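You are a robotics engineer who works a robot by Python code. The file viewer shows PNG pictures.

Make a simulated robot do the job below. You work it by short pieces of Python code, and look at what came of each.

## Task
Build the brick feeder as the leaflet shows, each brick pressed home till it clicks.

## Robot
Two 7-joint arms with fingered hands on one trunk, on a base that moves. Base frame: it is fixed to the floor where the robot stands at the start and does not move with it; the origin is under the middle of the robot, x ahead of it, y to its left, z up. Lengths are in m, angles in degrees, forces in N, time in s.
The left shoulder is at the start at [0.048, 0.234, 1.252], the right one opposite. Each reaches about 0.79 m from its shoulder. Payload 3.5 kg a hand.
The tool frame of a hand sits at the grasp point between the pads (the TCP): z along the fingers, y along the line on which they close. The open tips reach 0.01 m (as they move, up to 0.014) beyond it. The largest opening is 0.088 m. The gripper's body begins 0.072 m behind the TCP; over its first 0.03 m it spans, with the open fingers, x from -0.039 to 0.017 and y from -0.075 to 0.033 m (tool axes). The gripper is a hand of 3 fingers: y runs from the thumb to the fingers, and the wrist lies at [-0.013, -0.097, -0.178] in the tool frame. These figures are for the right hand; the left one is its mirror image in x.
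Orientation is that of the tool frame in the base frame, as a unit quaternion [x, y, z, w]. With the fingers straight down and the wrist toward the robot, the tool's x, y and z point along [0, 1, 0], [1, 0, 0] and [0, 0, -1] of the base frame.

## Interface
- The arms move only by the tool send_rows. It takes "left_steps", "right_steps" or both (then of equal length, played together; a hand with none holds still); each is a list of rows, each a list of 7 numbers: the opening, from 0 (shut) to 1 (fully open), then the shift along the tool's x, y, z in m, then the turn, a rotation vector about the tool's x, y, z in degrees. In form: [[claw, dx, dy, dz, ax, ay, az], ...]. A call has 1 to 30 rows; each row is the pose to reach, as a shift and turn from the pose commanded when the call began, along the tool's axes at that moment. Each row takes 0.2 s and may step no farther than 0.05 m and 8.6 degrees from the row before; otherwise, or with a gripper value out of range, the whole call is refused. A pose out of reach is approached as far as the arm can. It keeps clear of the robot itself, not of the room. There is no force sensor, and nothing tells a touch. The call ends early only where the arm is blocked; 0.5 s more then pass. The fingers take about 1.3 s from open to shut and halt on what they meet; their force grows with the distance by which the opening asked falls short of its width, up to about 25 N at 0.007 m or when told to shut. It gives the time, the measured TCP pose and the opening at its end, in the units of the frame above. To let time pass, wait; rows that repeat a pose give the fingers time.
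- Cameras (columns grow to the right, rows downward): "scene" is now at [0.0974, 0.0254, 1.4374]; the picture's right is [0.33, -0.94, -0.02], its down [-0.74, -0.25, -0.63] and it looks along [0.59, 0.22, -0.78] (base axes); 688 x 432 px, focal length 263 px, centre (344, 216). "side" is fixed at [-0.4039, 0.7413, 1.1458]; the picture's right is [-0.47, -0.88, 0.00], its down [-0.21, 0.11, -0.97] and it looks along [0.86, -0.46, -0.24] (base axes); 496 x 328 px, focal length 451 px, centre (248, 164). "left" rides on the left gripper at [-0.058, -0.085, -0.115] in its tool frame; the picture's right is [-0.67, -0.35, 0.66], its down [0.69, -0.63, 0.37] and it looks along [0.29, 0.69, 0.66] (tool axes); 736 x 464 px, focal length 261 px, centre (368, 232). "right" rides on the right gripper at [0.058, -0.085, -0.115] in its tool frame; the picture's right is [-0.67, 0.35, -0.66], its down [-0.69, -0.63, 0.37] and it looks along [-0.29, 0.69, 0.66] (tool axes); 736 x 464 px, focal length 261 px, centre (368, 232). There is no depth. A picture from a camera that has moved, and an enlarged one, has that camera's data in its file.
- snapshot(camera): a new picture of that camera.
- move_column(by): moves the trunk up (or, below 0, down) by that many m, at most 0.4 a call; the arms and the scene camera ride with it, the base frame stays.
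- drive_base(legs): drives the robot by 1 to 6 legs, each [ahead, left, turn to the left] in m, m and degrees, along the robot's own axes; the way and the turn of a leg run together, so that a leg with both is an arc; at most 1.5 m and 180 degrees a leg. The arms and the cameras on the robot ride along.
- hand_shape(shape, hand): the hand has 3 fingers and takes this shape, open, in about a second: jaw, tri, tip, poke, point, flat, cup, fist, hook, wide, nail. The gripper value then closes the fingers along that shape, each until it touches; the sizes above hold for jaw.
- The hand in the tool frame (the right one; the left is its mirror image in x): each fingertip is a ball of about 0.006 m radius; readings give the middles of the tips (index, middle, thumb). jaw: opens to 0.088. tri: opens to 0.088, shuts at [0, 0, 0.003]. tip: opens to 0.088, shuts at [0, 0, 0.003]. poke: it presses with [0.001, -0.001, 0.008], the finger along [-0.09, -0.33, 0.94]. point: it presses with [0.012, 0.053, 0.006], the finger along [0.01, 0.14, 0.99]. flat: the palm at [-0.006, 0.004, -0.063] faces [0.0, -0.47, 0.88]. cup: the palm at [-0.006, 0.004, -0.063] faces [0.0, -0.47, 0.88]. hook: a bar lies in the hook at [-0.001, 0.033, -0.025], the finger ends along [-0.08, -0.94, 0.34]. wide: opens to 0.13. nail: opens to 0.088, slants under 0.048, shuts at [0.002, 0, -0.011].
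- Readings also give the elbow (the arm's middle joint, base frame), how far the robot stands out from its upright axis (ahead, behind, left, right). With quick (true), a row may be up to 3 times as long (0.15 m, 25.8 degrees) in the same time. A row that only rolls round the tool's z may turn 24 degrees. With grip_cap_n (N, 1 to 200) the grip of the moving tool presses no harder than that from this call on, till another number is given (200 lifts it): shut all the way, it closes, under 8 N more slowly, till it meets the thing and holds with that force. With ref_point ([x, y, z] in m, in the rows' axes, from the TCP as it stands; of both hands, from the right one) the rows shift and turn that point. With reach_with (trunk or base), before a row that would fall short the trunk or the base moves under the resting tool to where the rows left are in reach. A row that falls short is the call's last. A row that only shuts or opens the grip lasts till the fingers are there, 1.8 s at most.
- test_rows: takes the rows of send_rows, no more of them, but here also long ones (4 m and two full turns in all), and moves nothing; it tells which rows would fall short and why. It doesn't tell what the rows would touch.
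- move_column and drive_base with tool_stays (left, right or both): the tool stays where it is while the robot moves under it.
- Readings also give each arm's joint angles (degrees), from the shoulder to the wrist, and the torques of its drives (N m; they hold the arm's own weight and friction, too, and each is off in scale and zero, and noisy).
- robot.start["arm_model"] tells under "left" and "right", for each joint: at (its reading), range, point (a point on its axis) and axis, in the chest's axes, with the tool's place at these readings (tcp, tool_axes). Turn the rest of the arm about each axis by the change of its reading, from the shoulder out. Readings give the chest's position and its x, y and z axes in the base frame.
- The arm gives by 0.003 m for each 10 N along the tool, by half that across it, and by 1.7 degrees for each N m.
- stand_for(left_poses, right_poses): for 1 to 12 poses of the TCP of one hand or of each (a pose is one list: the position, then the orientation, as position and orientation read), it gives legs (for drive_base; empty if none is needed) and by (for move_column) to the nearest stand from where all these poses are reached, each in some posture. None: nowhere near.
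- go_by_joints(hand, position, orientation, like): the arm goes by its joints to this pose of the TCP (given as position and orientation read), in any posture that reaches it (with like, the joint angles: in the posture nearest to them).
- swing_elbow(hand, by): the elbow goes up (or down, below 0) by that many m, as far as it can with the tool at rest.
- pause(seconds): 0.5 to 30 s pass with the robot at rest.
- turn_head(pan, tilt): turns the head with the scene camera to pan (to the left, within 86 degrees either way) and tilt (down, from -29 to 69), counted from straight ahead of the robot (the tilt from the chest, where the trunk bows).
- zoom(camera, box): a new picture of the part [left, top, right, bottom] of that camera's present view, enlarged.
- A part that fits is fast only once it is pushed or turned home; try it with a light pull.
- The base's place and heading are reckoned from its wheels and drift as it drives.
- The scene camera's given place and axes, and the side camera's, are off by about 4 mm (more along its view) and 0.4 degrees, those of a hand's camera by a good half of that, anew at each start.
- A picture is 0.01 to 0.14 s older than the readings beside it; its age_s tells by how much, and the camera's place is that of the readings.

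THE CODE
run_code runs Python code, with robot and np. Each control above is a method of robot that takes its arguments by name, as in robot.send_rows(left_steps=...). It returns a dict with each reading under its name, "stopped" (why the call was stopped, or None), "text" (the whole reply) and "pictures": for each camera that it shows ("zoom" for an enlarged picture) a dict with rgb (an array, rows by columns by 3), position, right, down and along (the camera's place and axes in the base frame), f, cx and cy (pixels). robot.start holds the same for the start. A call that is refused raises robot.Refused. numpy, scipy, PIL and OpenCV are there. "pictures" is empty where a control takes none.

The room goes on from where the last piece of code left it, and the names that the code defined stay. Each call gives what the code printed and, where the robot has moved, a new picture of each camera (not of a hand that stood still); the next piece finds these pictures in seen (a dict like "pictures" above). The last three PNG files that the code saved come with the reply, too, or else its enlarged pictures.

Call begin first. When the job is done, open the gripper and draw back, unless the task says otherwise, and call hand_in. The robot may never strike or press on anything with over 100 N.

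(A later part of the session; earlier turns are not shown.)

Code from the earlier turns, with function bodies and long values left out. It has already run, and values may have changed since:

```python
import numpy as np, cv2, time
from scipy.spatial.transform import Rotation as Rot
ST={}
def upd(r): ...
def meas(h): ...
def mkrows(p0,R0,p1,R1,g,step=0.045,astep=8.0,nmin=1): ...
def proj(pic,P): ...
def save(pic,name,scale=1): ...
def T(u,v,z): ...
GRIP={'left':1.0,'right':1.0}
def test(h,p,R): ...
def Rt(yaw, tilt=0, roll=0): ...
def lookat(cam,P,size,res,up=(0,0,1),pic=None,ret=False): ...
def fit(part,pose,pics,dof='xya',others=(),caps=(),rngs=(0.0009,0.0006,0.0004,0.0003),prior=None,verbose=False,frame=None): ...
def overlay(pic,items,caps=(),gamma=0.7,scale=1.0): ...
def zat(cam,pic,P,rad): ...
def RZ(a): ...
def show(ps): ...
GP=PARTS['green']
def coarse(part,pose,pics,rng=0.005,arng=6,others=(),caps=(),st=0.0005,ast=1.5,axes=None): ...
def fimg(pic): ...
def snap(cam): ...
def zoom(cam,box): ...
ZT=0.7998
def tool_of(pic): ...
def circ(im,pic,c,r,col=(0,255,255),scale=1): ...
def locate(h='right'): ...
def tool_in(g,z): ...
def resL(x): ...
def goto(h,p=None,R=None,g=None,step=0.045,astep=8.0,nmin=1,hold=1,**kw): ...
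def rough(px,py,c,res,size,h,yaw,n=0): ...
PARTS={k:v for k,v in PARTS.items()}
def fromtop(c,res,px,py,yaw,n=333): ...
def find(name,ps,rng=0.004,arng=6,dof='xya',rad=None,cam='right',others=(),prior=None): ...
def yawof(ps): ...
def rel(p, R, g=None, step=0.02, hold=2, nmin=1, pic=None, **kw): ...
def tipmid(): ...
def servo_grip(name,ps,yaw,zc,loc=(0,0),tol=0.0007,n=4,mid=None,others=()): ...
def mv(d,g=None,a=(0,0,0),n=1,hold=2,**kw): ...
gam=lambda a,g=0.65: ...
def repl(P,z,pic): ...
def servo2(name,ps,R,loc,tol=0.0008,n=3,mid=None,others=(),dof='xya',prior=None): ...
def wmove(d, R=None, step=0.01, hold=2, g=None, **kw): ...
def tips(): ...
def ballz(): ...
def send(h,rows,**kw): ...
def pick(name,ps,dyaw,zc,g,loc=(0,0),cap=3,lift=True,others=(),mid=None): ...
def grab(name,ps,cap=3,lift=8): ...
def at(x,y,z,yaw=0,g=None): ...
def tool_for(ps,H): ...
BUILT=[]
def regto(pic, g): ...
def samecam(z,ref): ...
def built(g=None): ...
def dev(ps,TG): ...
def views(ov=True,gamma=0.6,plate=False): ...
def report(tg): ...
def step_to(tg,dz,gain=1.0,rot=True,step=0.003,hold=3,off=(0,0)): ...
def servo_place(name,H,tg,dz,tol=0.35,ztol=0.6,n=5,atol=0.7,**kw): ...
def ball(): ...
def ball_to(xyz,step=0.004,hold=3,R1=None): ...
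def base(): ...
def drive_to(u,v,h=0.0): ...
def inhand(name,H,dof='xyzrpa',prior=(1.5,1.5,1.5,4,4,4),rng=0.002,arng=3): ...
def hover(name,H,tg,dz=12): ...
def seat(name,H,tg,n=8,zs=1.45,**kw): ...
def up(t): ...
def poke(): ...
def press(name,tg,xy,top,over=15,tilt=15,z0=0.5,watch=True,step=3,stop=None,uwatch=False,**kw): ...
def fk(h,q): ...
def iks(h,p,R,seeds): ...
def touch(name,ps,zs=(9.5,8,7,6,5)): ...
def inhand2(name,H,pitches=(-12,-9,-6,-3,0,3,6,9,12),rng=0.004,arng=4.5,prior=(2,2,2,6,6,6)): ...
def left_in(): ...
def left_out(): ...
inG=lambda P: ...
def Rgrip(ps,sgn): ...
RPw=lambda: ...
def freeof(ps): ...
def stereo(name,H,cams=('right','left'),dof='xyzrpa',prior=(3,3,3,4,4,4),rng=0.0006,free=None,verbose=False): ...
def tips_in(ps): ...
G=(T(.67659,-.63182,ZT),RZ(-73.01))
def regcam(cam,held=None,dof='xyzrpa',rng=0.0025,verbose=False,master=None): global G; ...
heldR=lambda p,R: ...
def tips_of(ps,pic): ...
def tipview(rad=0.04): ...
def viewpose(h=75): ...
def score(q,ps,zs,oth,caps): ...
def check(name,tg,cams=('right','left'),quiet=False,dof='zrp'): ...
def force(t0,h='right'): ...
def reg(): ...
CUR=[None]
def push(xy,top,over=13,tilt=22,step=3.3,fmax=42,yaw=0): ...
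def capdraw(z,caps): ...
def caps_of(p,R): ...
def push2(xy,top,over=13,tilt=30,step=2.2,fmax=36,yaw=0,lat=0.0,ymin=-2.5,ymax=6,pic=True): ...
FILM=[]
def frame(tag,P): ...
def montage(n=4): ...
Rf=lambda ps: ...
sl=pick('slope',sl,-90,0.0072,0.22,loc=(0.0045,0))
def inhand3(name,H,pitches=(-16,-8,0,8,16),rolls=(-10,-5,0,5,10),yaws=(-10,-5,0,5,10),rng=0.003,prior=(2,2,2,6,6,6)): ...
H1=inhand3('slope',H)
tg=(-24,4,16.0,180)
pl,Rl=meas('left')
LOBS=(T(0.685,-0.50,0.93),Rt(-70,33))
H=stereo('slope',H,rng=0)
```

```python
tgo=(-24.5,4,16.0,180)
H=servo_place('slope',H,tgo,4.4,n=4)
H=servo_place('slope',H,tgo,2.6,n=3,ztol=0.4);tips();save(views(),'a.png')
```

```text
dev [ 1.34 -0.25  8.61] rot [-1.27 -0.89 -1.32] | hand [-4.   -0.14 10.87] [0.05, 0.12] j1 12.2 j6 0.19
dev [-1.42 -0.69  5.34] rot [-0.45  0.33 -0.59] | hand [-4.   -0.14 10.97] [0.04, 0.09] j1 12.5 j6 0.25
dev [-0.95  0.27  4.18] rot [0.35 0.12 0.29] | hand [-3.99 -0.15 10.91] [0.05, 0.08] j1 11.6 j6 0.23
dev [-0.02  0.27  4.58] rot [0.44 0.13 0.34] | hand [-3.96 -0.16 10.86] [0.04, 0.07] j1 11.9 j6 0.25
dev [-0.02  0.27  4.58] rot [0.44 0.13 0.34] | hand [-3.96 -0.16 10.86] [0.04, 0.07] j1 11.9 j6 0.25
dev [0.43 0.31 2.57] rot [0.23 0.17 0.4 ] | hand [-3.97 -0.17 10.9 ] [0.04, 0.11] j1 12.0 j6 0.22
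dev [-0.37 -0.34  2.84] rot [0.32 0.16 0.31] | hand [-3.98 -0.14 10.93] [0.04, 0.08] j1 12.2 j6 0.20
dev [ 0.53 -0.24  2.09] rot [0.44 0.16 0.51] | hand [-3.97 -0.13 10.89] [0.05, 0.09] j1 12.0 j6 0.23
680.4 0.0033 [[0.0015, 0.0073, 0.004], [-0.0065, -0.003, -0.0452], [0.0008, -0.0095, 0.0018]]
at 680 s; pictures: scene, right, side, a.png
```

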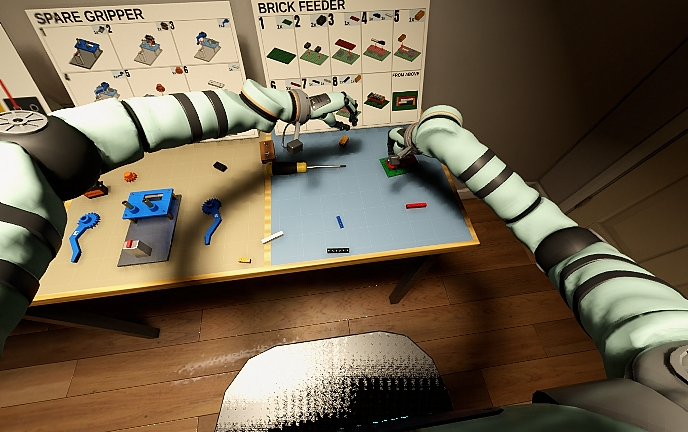

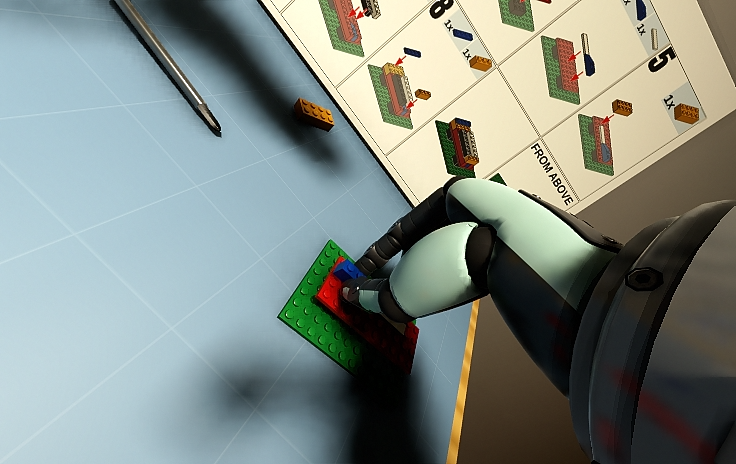

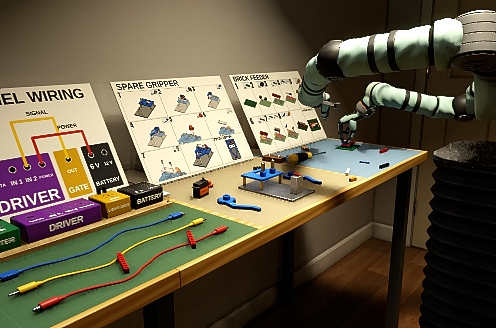

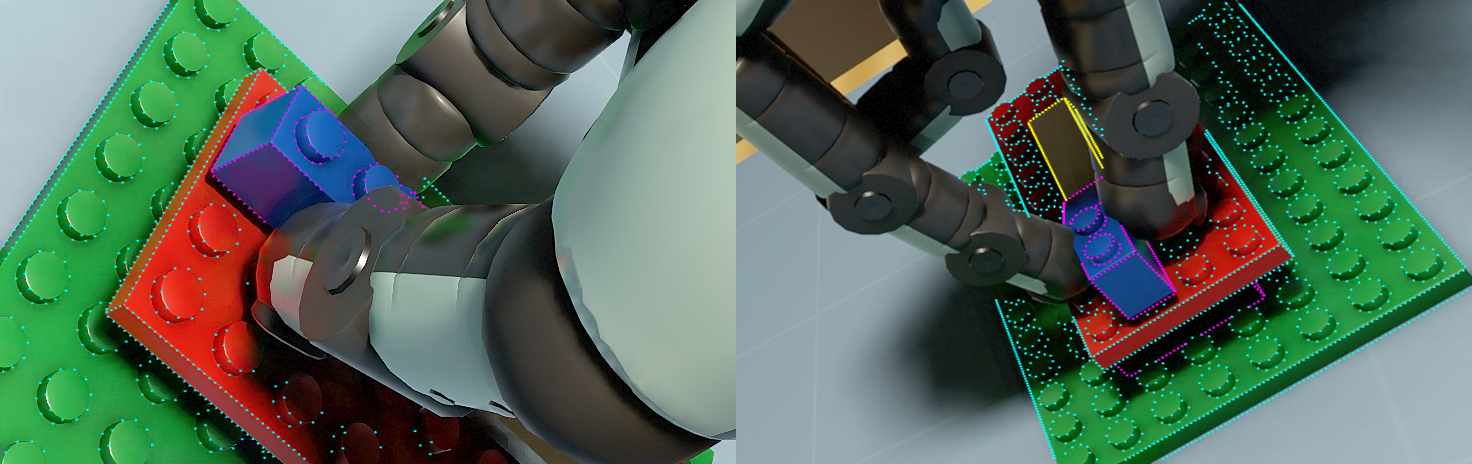

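```python
H,ok=seat('slope',H,tg,n=6);tips();save(views(),'a.png')
```

```text
dev [0.11 0.18 1.36] rot [ 0.04 -0.49  0.14] | hand [-4.08 -0.14 10.94] [0.04, 0.09] j1 11.9 j6 0.22
seated
681.3 0.0033 [[0.0015, 0.0073, 0.004], [-0.0065, -0.003, -0.0452], [0.0008, -0.0095, 0.0018]]
at 681 s; pictures: scene, side, a.png
```

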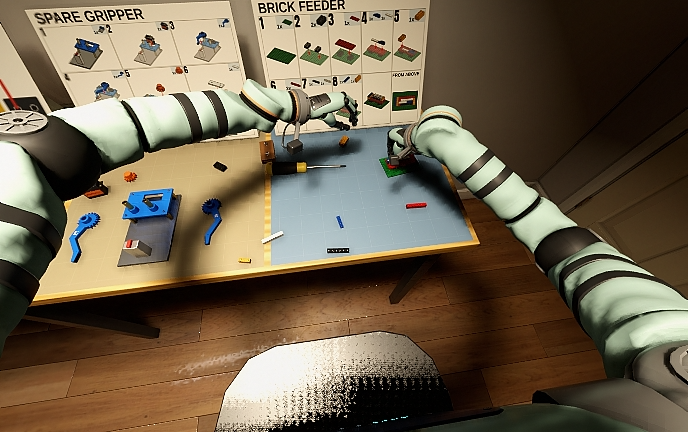

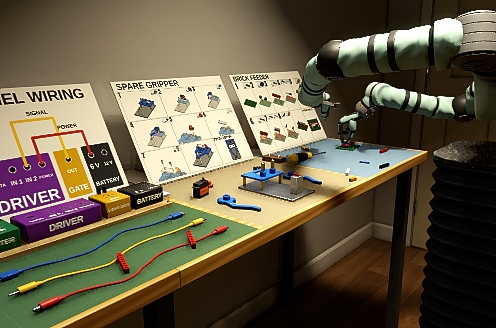

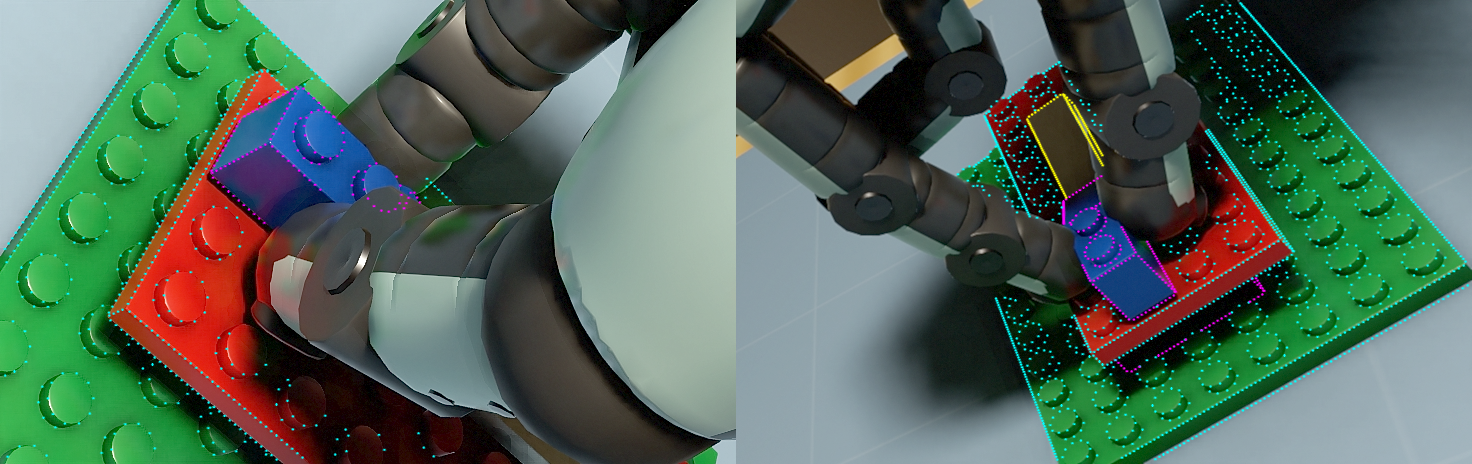

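```python
mv([0,0,0],g=0.16,hold=2);tips()
wmove([0,0,4],step=0.002,hold=0);wmove([0,0,30],step=0.008,hold=2)
poke();viewpose(65)
stereo('slope',H,free=up(tg));report(tg);save(views(),'a.png')
for yw in (60,90,-60,-90):
    print(yw,test('right',at(-25,4,30)[0],Rt(yawof(G)+90+yw,24)))
```

```text
682.9 0.0117 [[0.0002, 0.0138, 0.0032], [-0.0067, -0.0031, -0.0429], [-0.0003, -0.0143, 0.0013]]
base now uvz [ 661.9  -641.89  799.8 ] yaw -78.66 pitch 0.00 roll 0.00
dev [-0.03  0.06  1.4 ] rot [ 0.49 -0.12  0.06] | hand [79.62 -7.83 48.08] [0.03, 0.06] j1 11.2 j6 0.28
60 every row is in reach
right fingertips at the last pose, as now bent (base frame): [[0.844, -0.311, 0.829], [0.854, -0.342, 0.865], [0.816, -0.304, 0.866]]
90 right hand would fall short: row 12 (row 12: the arm is stretched; short by 0.008 m and 9.0 degrees; the last pose is in reach with the trunk moved by -0.1 m; with reach_with the robot looks for a place from which the rows are in reach)
right fingertips at the last pose, as now bent (base frame): [[0.838, -0.313, 0.829], [0.862, -0.335, 0.865], [0.81, -0.321, 0.866]]
-60 every row is in reach
right fingertips at the last pose, as now bent (base frame): [[0.856, -0.329, 0.829], [0.825, -0.322, 0.865], [0.876, -0.308, 0.866]]
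-90 right hand would fall short: row 12 (row 12: the arm would meet the other arm; short by 0.008 m and 8.0 degrees; the last pose is in reach with the trunk moved by -0.05 m; with reach_with the robot looks for a place from which the rows are in reach)
right fingertips at the last pose, as now bent (base frame): [[0.852, -0.333, 0.829], [0.828, -0.312, 0.865], [0.88, -0.325, 0.866]]
at 690 s; pictures: scene, right, side, a.png
```

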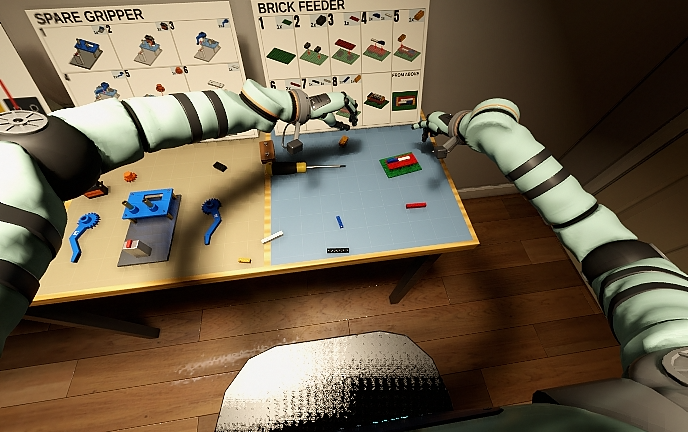

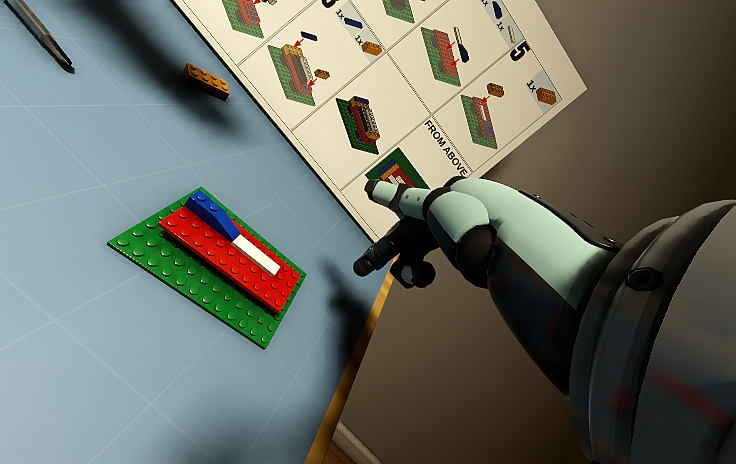

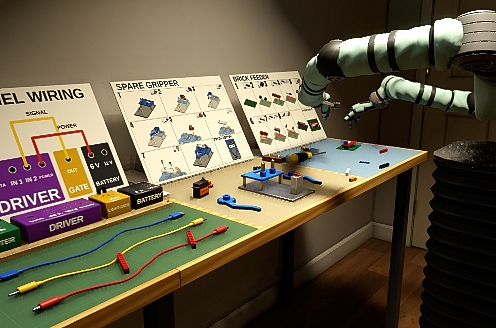

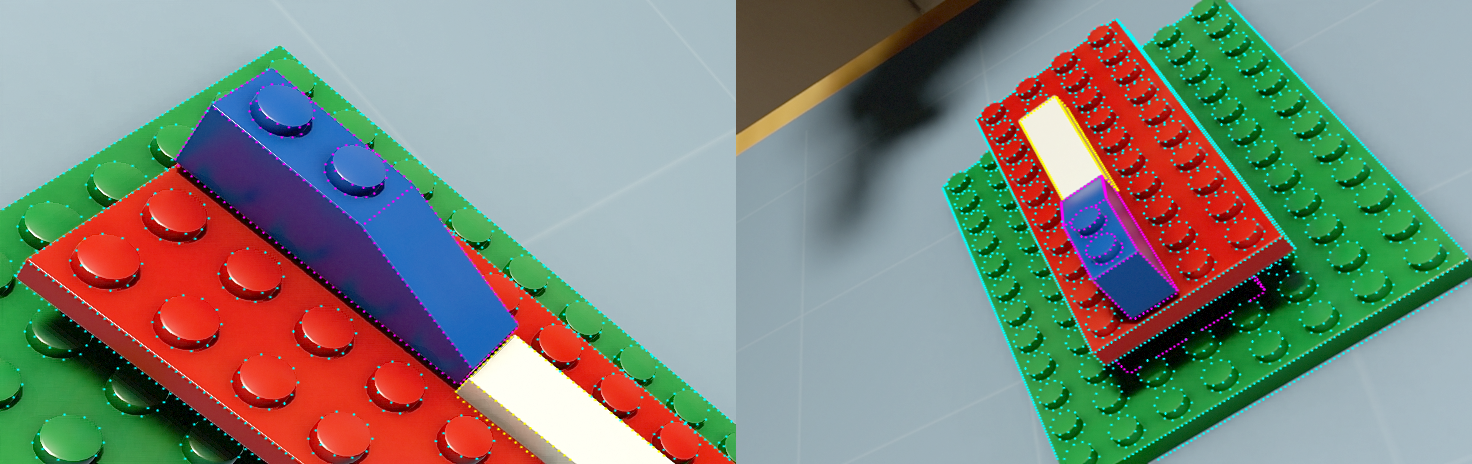

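```python
tips();print(ST['right_shape'],GRIP);print(send.last['text'])
p,R=meas('right');save(gam(lookat('left',p+[0,0,0.03],(0.16,0.14),0.16/736),0.5),'a.png')
```

```text
689.9 0.0001 [[-0.0002, 0.0115, 0.0049], [-0.0075, -0.0033, -0.0407], [0.0281, 0.0331, -0.0251]]
poke {'left': 0.05, 'right': 1.0}
clock: 689.9
left_position: [0.8226, -0.2086, 0.9296]
left_orientation: [0.895, 0.343, 0.1, 0.266]
left_grip_width: 0.0037
left_shape: jaw
left_fingertips: [[-0.0052, 0.0072, 0.0032], [0.009, 0.0082, 0.0032], [0.0002, -0.0085, 0.0031]]
left_joint angles: [87.9, 29.6, -90.3, 63.9, -5.0, 19.9, 81.8]
left_joint torques: [16.12, 3.77, 5.62, 0.25, -0.18, 0.38, -0.01]
left_elbow: [0.4631, 0.0421, 1.1251]
right_position: [0.8837, -0.3916, 0.865]
right_orientation: [0.483, 0.869, 0.09, 0.052]
right_grip_width: 0.0001
right_shape: poke
right_fingertips: [[-0.0002, 0.0115, 0.0049], [-0.0075, -0.0033, -0.0407], [0.0281, 0.0331, -0.0251]]
right_joint angles: [33.4, 47.1, -19.6, 96.9, 54.3, -66.9, 40.8]
right_joint torques: [11.16, 6.03, 5.02, 2.51, -0.17, 0.28, 0.1]
right_elbow: [0.58, -0.6757, 0.9755]
right joints allow a turn about the tool's z of: [140.0, -130.0]
trunk travel left (down, up): [-0.23, 0.224]
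robot x, y, heading: [0.219, -0.3518, 22.3]
stands out: [0.635, 0.26, 0.347, 0.515]
chest position: [0.2347, -0.3476, 1.1536]
chest axes: [[0.9168, 0.3752, -0.137], [-0.3786, 0.9256, 0.001], [0.1272, 0.0509, 0.9906]]
head pan, tilt: [-8.0, 51.9]
at 690 s; pictures: a.png
```

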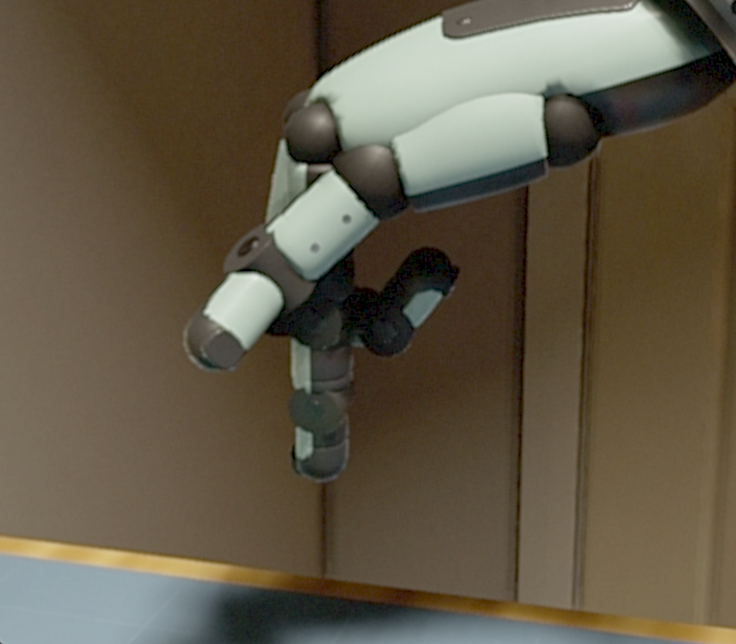

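```python
upd(robot.hand_shape(shape='tip',hand='right'));GRIP['right']=1.0;mv([0,0,0],hold=2,grip_cap_n=200);tips()
poke();tips()
```

```text
691.6 0.0775 [[-0.0003, 0.0492, 0.0014], [-0.0075, -0.0033, -0.0407], [0.0002, -0.0504, 0.0024]]
694.4 0.0003 [[0.0012, -0.0001, 0.0033], [-0.008, -0.0031, -0.0398], [0.0048, -0.0029, -0.0354]]
at 694 s; pictures: scene, side
```

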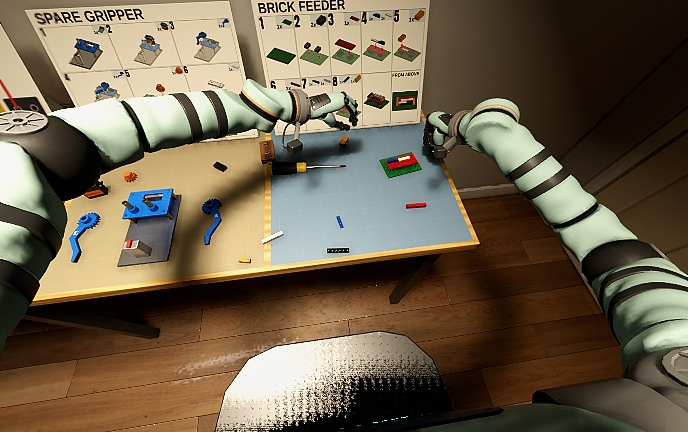

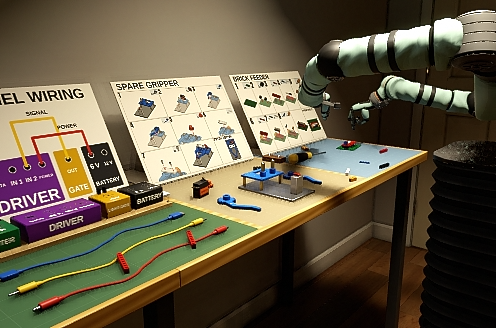

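```python
def poke():
    if ST['right_shape']!='poke': mv([0,0,0],g=0.8,hold=0,grip_cap_n=200)
    upd(robot.hand_shape(shape='poke',hand='right'));GRIP['right']=1.0;mv([0,0,0],hold=3,grip_cap_n=200)
    t=np.array(ST['right_fingertips'])
    if t[2][0]>0.012 or abs(t[0][1])>0.004: raise RuntimeError('bad poke %s'%t)
r=upd(robot.drive_base(legs=[[0.05,0,0]],tool_stays='both'));print(r['stopped'],base())
CUR[0]=lambda p,R:(PARTS['slope'],at(-24,4,17.0,180))
print(test('right',at(-26,4,50)[0],Rt(yawof(G)+180,25)))
goto('right',at(-26,4,55)[0],Rt(yawof(G)+180,25),hold=3);z=reg();print(ball(),ST['right_joint angles'],regcam.q)
save(overlay(z[0],[(GP,G)]+built()+[CUR[0](0,0)],caps_of(*stereo.tool)),'a.png')
```

```text
None (np.float64(0.12581986878689688), np.float64(-0.41283057132248335), 0.4499999999999993)
every row is in reach
right fingertips at the last pose, as now bent (base frame): [[0.841, -0.322, 0.847], [0.86, -0.335, 0.885], [0.848, -0.34, 0.88]]
base now uvz [ 663.17 -640.51  799.8 ] yaw -78.98 pitch 0.00 roll 0.00
[-23.5316   0.7392  52.3237] [53.0, 39.4, -27.7, 51.0, 150.0, -112.3, -57.7] 0.1450909219000982
at 700 s; pictures: scene, right, side, a.png
```

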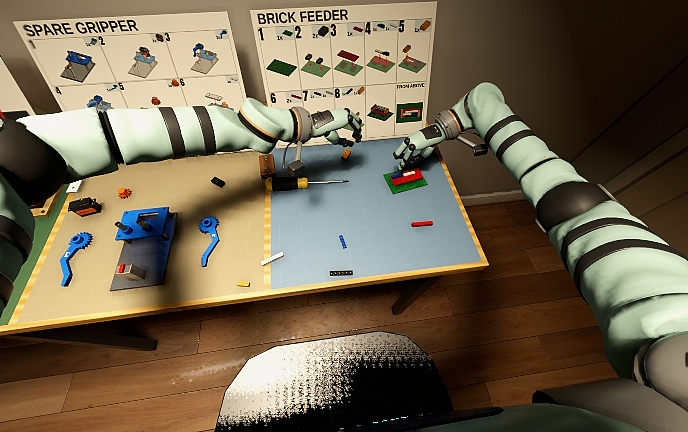

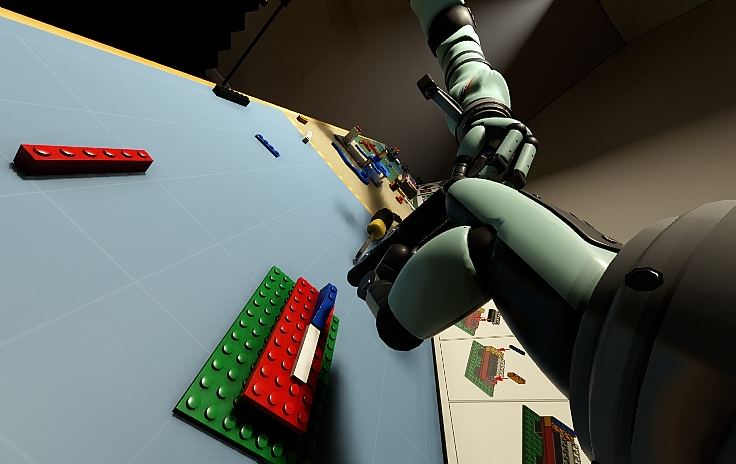

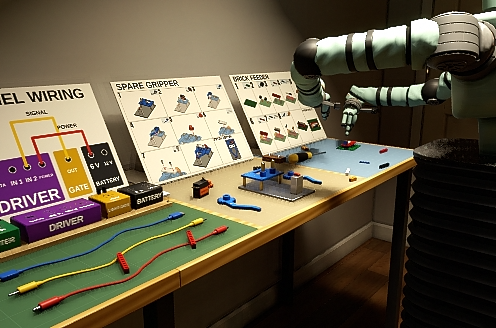

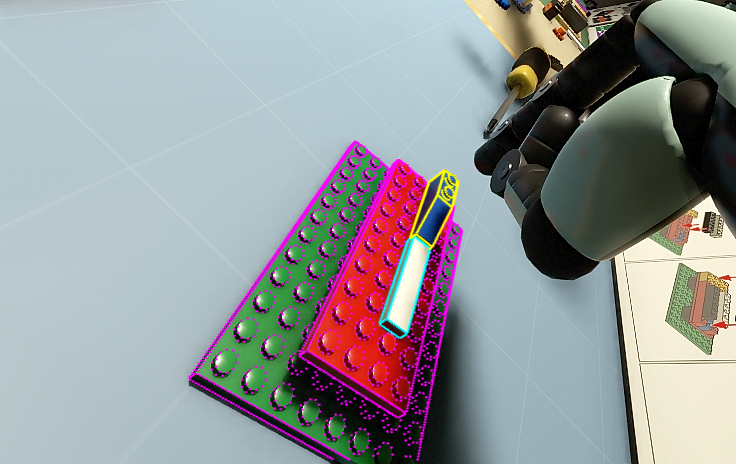

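```python
def aim(xy,top,tilt=26,yaw=0,tol=0.5,n=5):
    reg();b=ball()
    if b[2]<top+8: ball_to((b[0],b[1],top+11),R1=stereo.tool[1]);reg()
    for i in range(n):
        b=ball()
        if i and np.hypot(b[0]-xy[0],b[1]-xy[1])<tol and abs(b[2]-top-9)<1.8: break
        tgt=np.array([xy[0],xy[1],top+9+(3 if i==0 else 0)])
        if i>1: tgt=b+(tgt-b)*0.75
        ball_to(tgt,R1=Rt(yawof(G)+90+yaw,tilt),step=0.008);reg()
    print('aim',np.round(ball(),1))
def seeball(cam='left',size=(0.05,0.04)):
    z=regcam(cam,CUR[0],master=False);b=ball();P=at(*b)[0]
    zz=samecam(zat(cam,z[1],P-[0,0,0.006],0.022),z[0]);im=overlay(zz,[(GP,G)]+built()+([CUR[0](0,0)] if CUR[0] else []),caps_of(*stereo.tool),0.55)
    q=np.ravel(proj(zz,P));d=(P-zz['position'])@zz['along'];cv2.circle(im,(int(q[0]),int(q[1])),int(zz['f']*0.006/d),(255,255,255),1);return im
TOP=16+9.6+1.7+1.4
aim((-26.3,4),TOP,yaw=90);save(seeball(),'a.png')
```

```text
aim [-25.9   4.2  37.6]
at 702 s; pictures: scene, right, side, a.png
```

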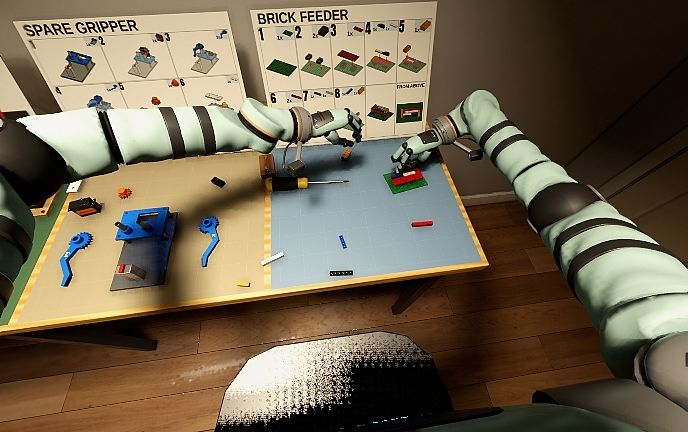

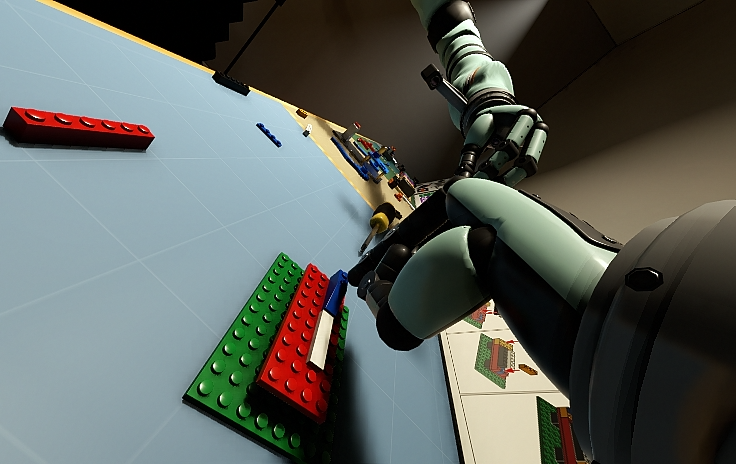

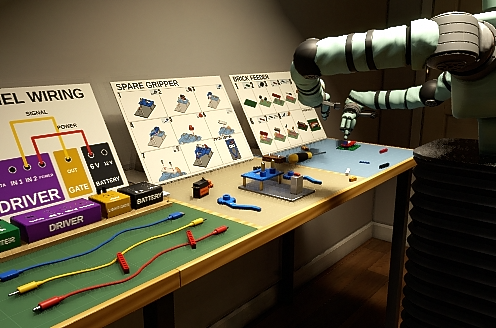

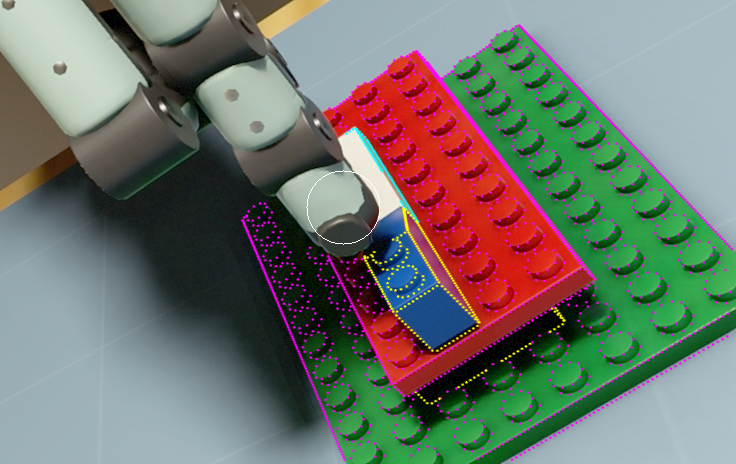

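```python
def upview(P,cam='left',size=(0.036,0.04),res=0.00006,marks=(),gamma=0.5):
    z=regcam(cam,CUR[0],master=False);pic=z[1]
    zz=samecam(zat(cam,pic,P,0.016),z[0])
    d=P-zz['position'];d/=np.linalg.norm(d);ex=np.cross(d,[0,0,1]);ex/=np.linalg.norm(ex);ey=np.cross(d,ex)
    w,h=int(size[0]/res),int(size[1]/res);X,Y=np.meshgrid((np.arange(w)-w/2+.5)*res,(np.arange(h)-h/2+.5)*res)
    uv=proj(zz,(P+X[...,None]*ex+Y[...,None]*ey).reshape(-1,3)).reshape(h,w,2).astype(np.float32)-0.5
    im=np.ascontiguousarray(gam(cv2.remap(zz['rgb'],uv[...,0],uv[...,1],cv2.INTER_CUBIC),gamma))
    D=np.linalg.norm(P-zz['position'])
    def px(Q):
        r=Q-zz['position'];s=D/(r@d);return (r@ex*s/res+w/2,r@ey*s/res+h/2,s)
    for Q,r in marks:
        x,y,s=px(Q);cv2.circle(im,(int(x),int(y)),max(2,int(r*s/res)),(255,255,0),1,cv2.LINE_AA)
    return im
b=ball();save(upview(at(b[0],4,b[2]-5)[0],marks=[(at(*b)[0],0.006),(at(b[0],4,b[2])[0],0),(at(-28,4,TOP)[0],0)]),'a.png')
```

```text
at 702 s; pictures: a.png
```

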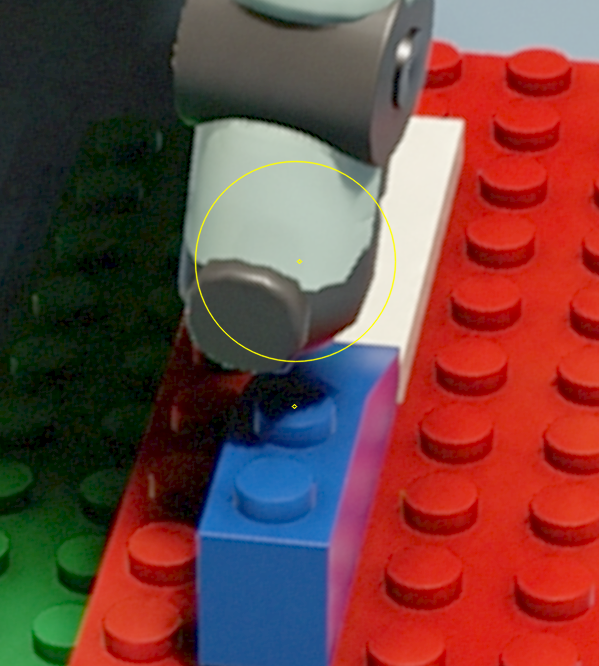

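```python
TIPC=np.array([0.0001,0.0003,0.003])
def ball():
    p,R=stereo.tool;return G[1].inv().apply(p+R.apply(TIPC)-G[0])*1000
def ball_to(xyz,step=0.004,hold=3,R1=None):
    p,R=stereo.tool;R1=R1 or Rt(yawof(G)+90);p1=at(*xyz)[0]-R1.apply(TIPC)
    rows=mkrows(p,R,p1,R1,GRIP['right'],step,3.0);return send('right',rows+[rows[-1]]*hold)
aim((-26.3,4),TOP,yaw=90,tol=0.4)
b=ball();save(upview(at(b[0],4,b[2]-5)[0],marks=[(at(*b)[0],0.006),(at(b[0],4,b[2])[0],0),(at(-28,4,TOP)[0],0)]),'a.png')
```

```text
aim [-26.4   3.7  37.6]
at 704 s; pictures: scene, side, a.png
```

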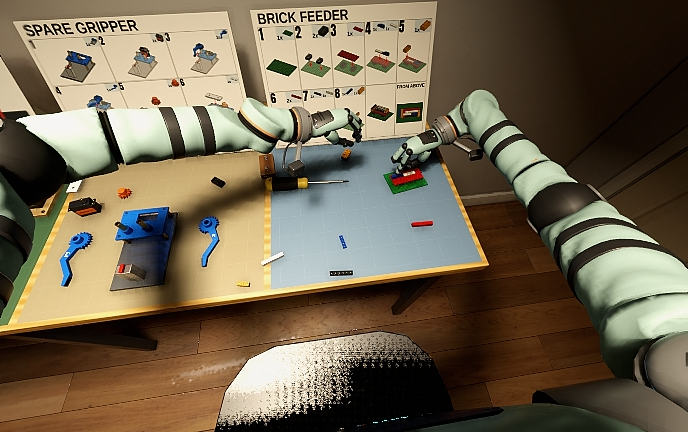

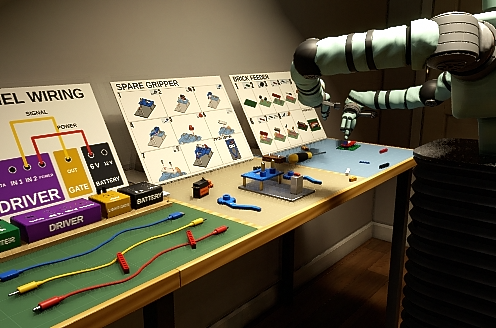

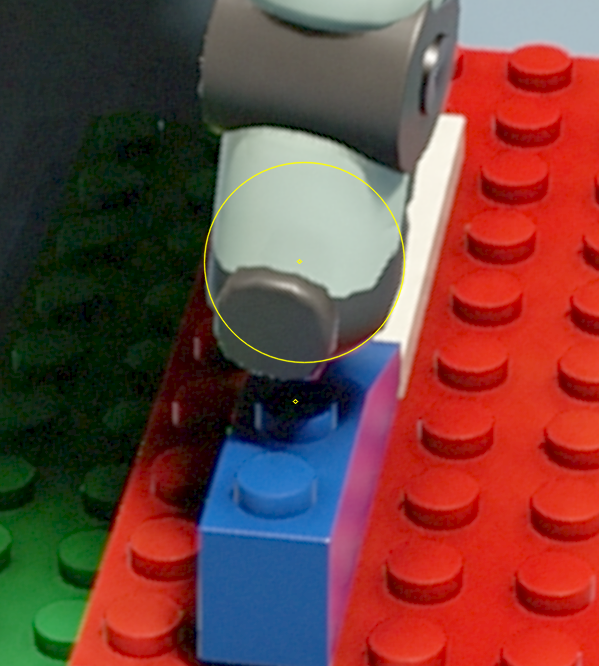

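```python
def press(top,over=13,step=2.6,fmax=34,ymin=-3,ymax=6.5,film=True):
    b0=ball();gap=b0[2]-6-top;tot=0;Rw=stereo.tool[1].inv();t0=np.array(ST['right_joint torques']);log=[];P=at(b0[0],b0[1],top-3)[0];FILM.clear()
    while tot<gap+over-0.01:
        s=min(step+(gap if tot==0 else 0),gap+over-tot);mv(Rw.apply([0,0,-s]),n=max(1,int(s/1.0)),hold=2);tot+=s
        F=force(t0);t=np.array(ST['right_fingertips'][0])*1000;log.append('%.0fmm:%.0fN(%.0f,%.0f)'%(tot-gap,-F[2],t[0],t[1]))
        if film: frame('%.0f'%(tot-gap),P)
        if -F[2]>fmax or t[1]<ymin or t[1]>ymax or abs(t[0]-1.5)>4: break
    mv(Rw.apply([0,0,tot+3]),n=max(1,int(np.ceil((tot+3)/5.0))),hold=2)
    if film: frame('up',P)
    print('press',np.round(b0,1),' '.join(log))
def frame(tag,P):
    im=gam(lookat('left',P,(0.05,0.045),0.05/300),0.55).copy();cv2.putText(im,tag,(4,16),0,0.55,(255,255,0),2);FILM.append(im)
press(TOP,over=13);save(montage(3),'b.png')
wmove([0,0,18],step=0.01,hold=2);reg();check('slope',tg);save(views(),'a.png');print(show(G))
```

```text
press [-26.4   3.7  37.6] 3mm:1N(1,-0) 5mm:6N(2,1) 8mm:10N(2,1) 10mm:13N(1,3) 13mm:18N(3,-0)
base now uvz [ 663.06 -638.54  799.8 ] yaw -78.82 pitch 0.00 roll 0.00
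check slope gap (-12,4):0.31 (-36,4):0.07 [0.06, 0.13]
uvz [ 663.06 -638.54  799.8 ] yaw -78.82 pitch 0.00 roll 0.00
at 712 s; pictures: scene, right, side, b.png, a.png
```

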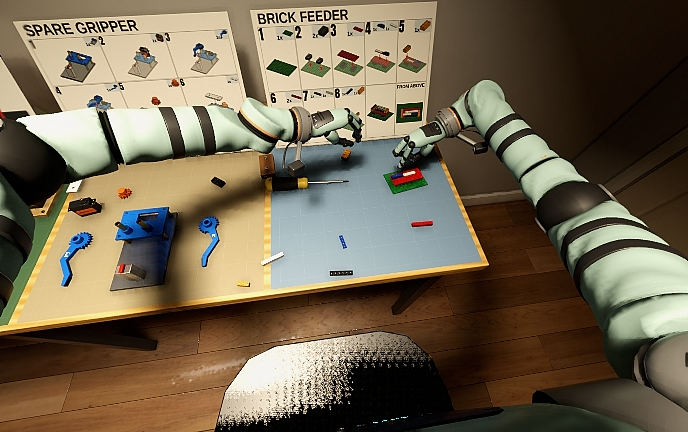

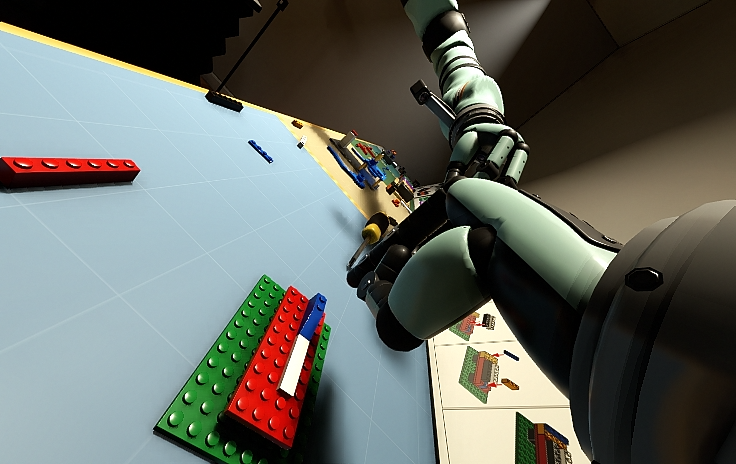

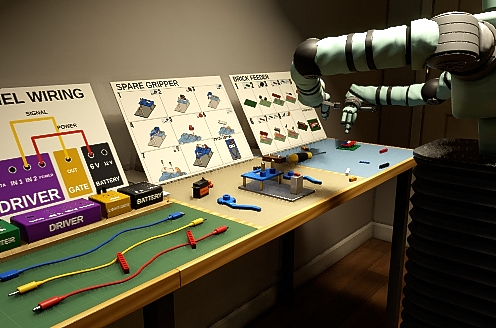

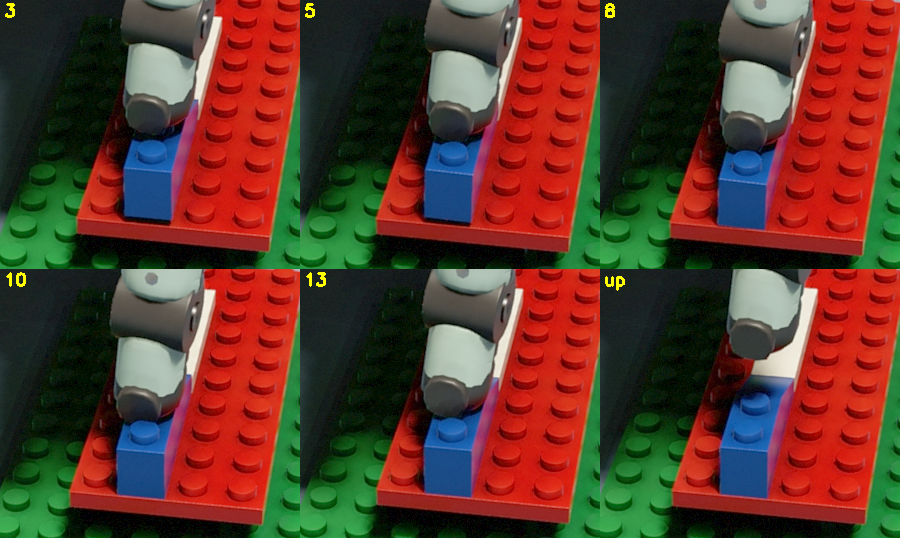

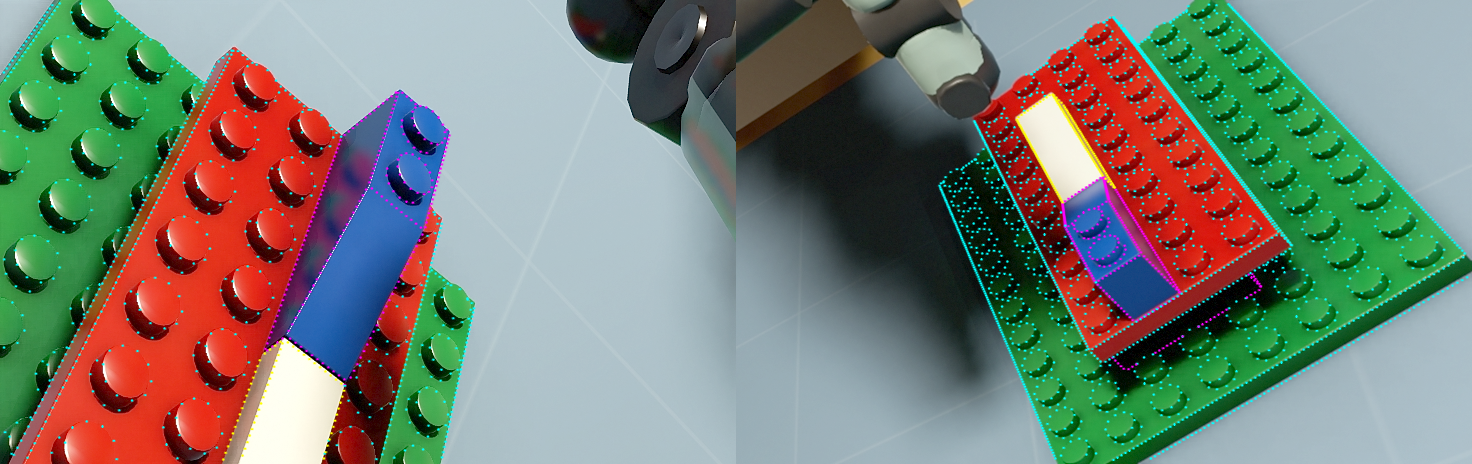

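```python
CUR[0]=lambda p,R:(PARTS['slope'],at(-24,4,16.1,180))
aim((-12,4),26,tilt=28,yaw=90,tol=0.6)
b=ball();top=16+3.2+(-8-b[0])*0.4+6/np.cos(np.arctan(0.4))-6+0.3;print(top)
press(top,over=11);save(montage(3),'b.png')
wmove([0,0,25],step=0.01,hold=2);reg();check('slope',tg);save(views(False),'a.png');print(show(G))
```

```text
aim [-12.1   3.6  35. ]
21.607749358594436
press [-12.1   3.6  35. ] 3mm:6N(2,1) 5mm:11N(2,2) 8mm:16N(2,1) 10mm:22N(2,1) 11mm:24N(2,1)
check slope gap (-12,4):0.32 (-36,4):0.08 [0.06, 0.13]
uvz [ 663.06 -638.54  799.8 ] yaw -78.82 pitch 0.00 roll 0.00
at 725 s; pictures: scene, right, side, b.png, a.png
```

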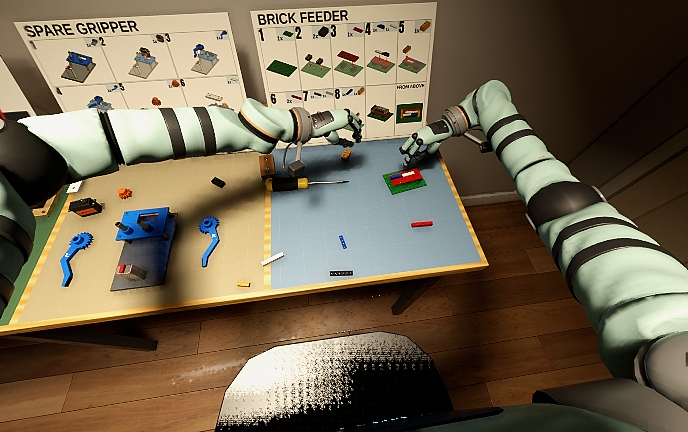

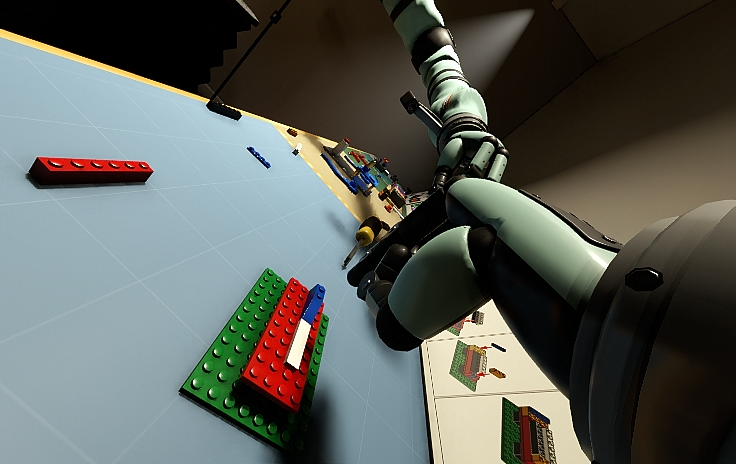

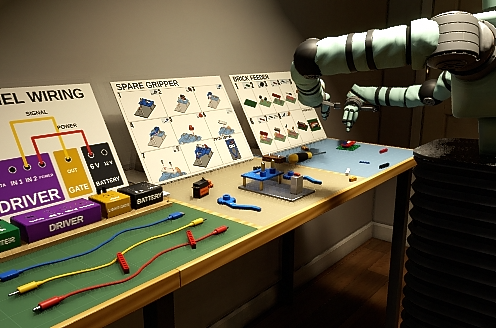

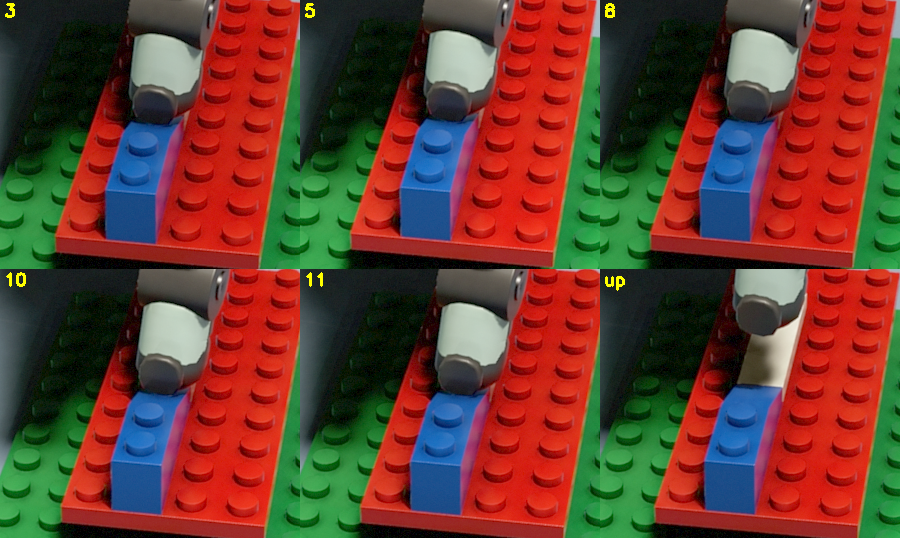

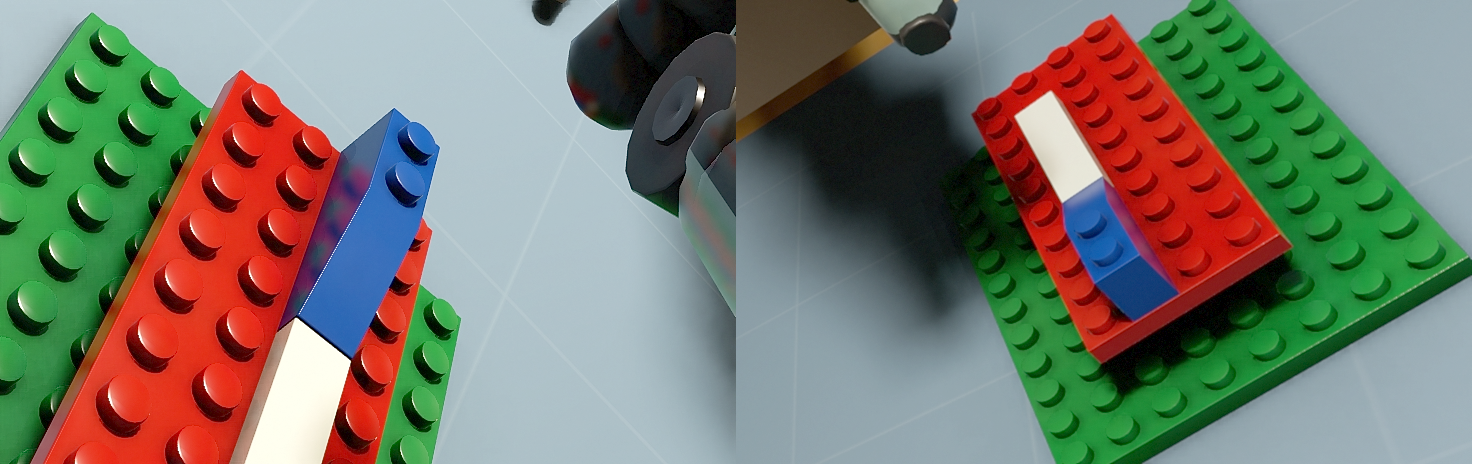

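```python
BUILT.append(('slope',-24,4,16.0,180));CUR[0]=None
wmove([0,0,30],step=0.02,hold=0)
left_out()
goto('right',T(0.69,-0.58,ZT+0.09),Rt(20,0))
upd(robot.hand_shape(shape='tip',hand='right'));GRIP['right']=1.0
o=(T(0.765,-0.51,ZT),RZ(-30))
print(test('right',o[0]+[0,0,0.007],Rt(-30)))
goto('right',T(0.735,-0.53,ZT+0.06),Rt(-15),0.52,hold=3)
o=find('o24',o,rng=0.015,arng=15);save(find.im,'a.png');tips()
```

```text
every row is in reach
right fingertips at the last pose, as now bent (base frame): [[0.949, -0.193, 0.805], [0.898, -0.194, 0.847], [0.853, -0.179, 0.804]]
fit [0.19 0.32 0.   0.   0.   0.47] [(367, 370, 0.051)] sd [0.04 0.03 0.14]
o24 uvz [ 761.31 -500.18  799.8 ] yaw -32.53 pitch 0.00 roll 0.00
735.2 0.0447 [[0.0002, 0.0283, 0.0034], [-0.0078, -0.0031, -0.04], [0.0, -0.0301, 0.0035]]
at 735 s; pictures: scene, right, left, side, a.png
```

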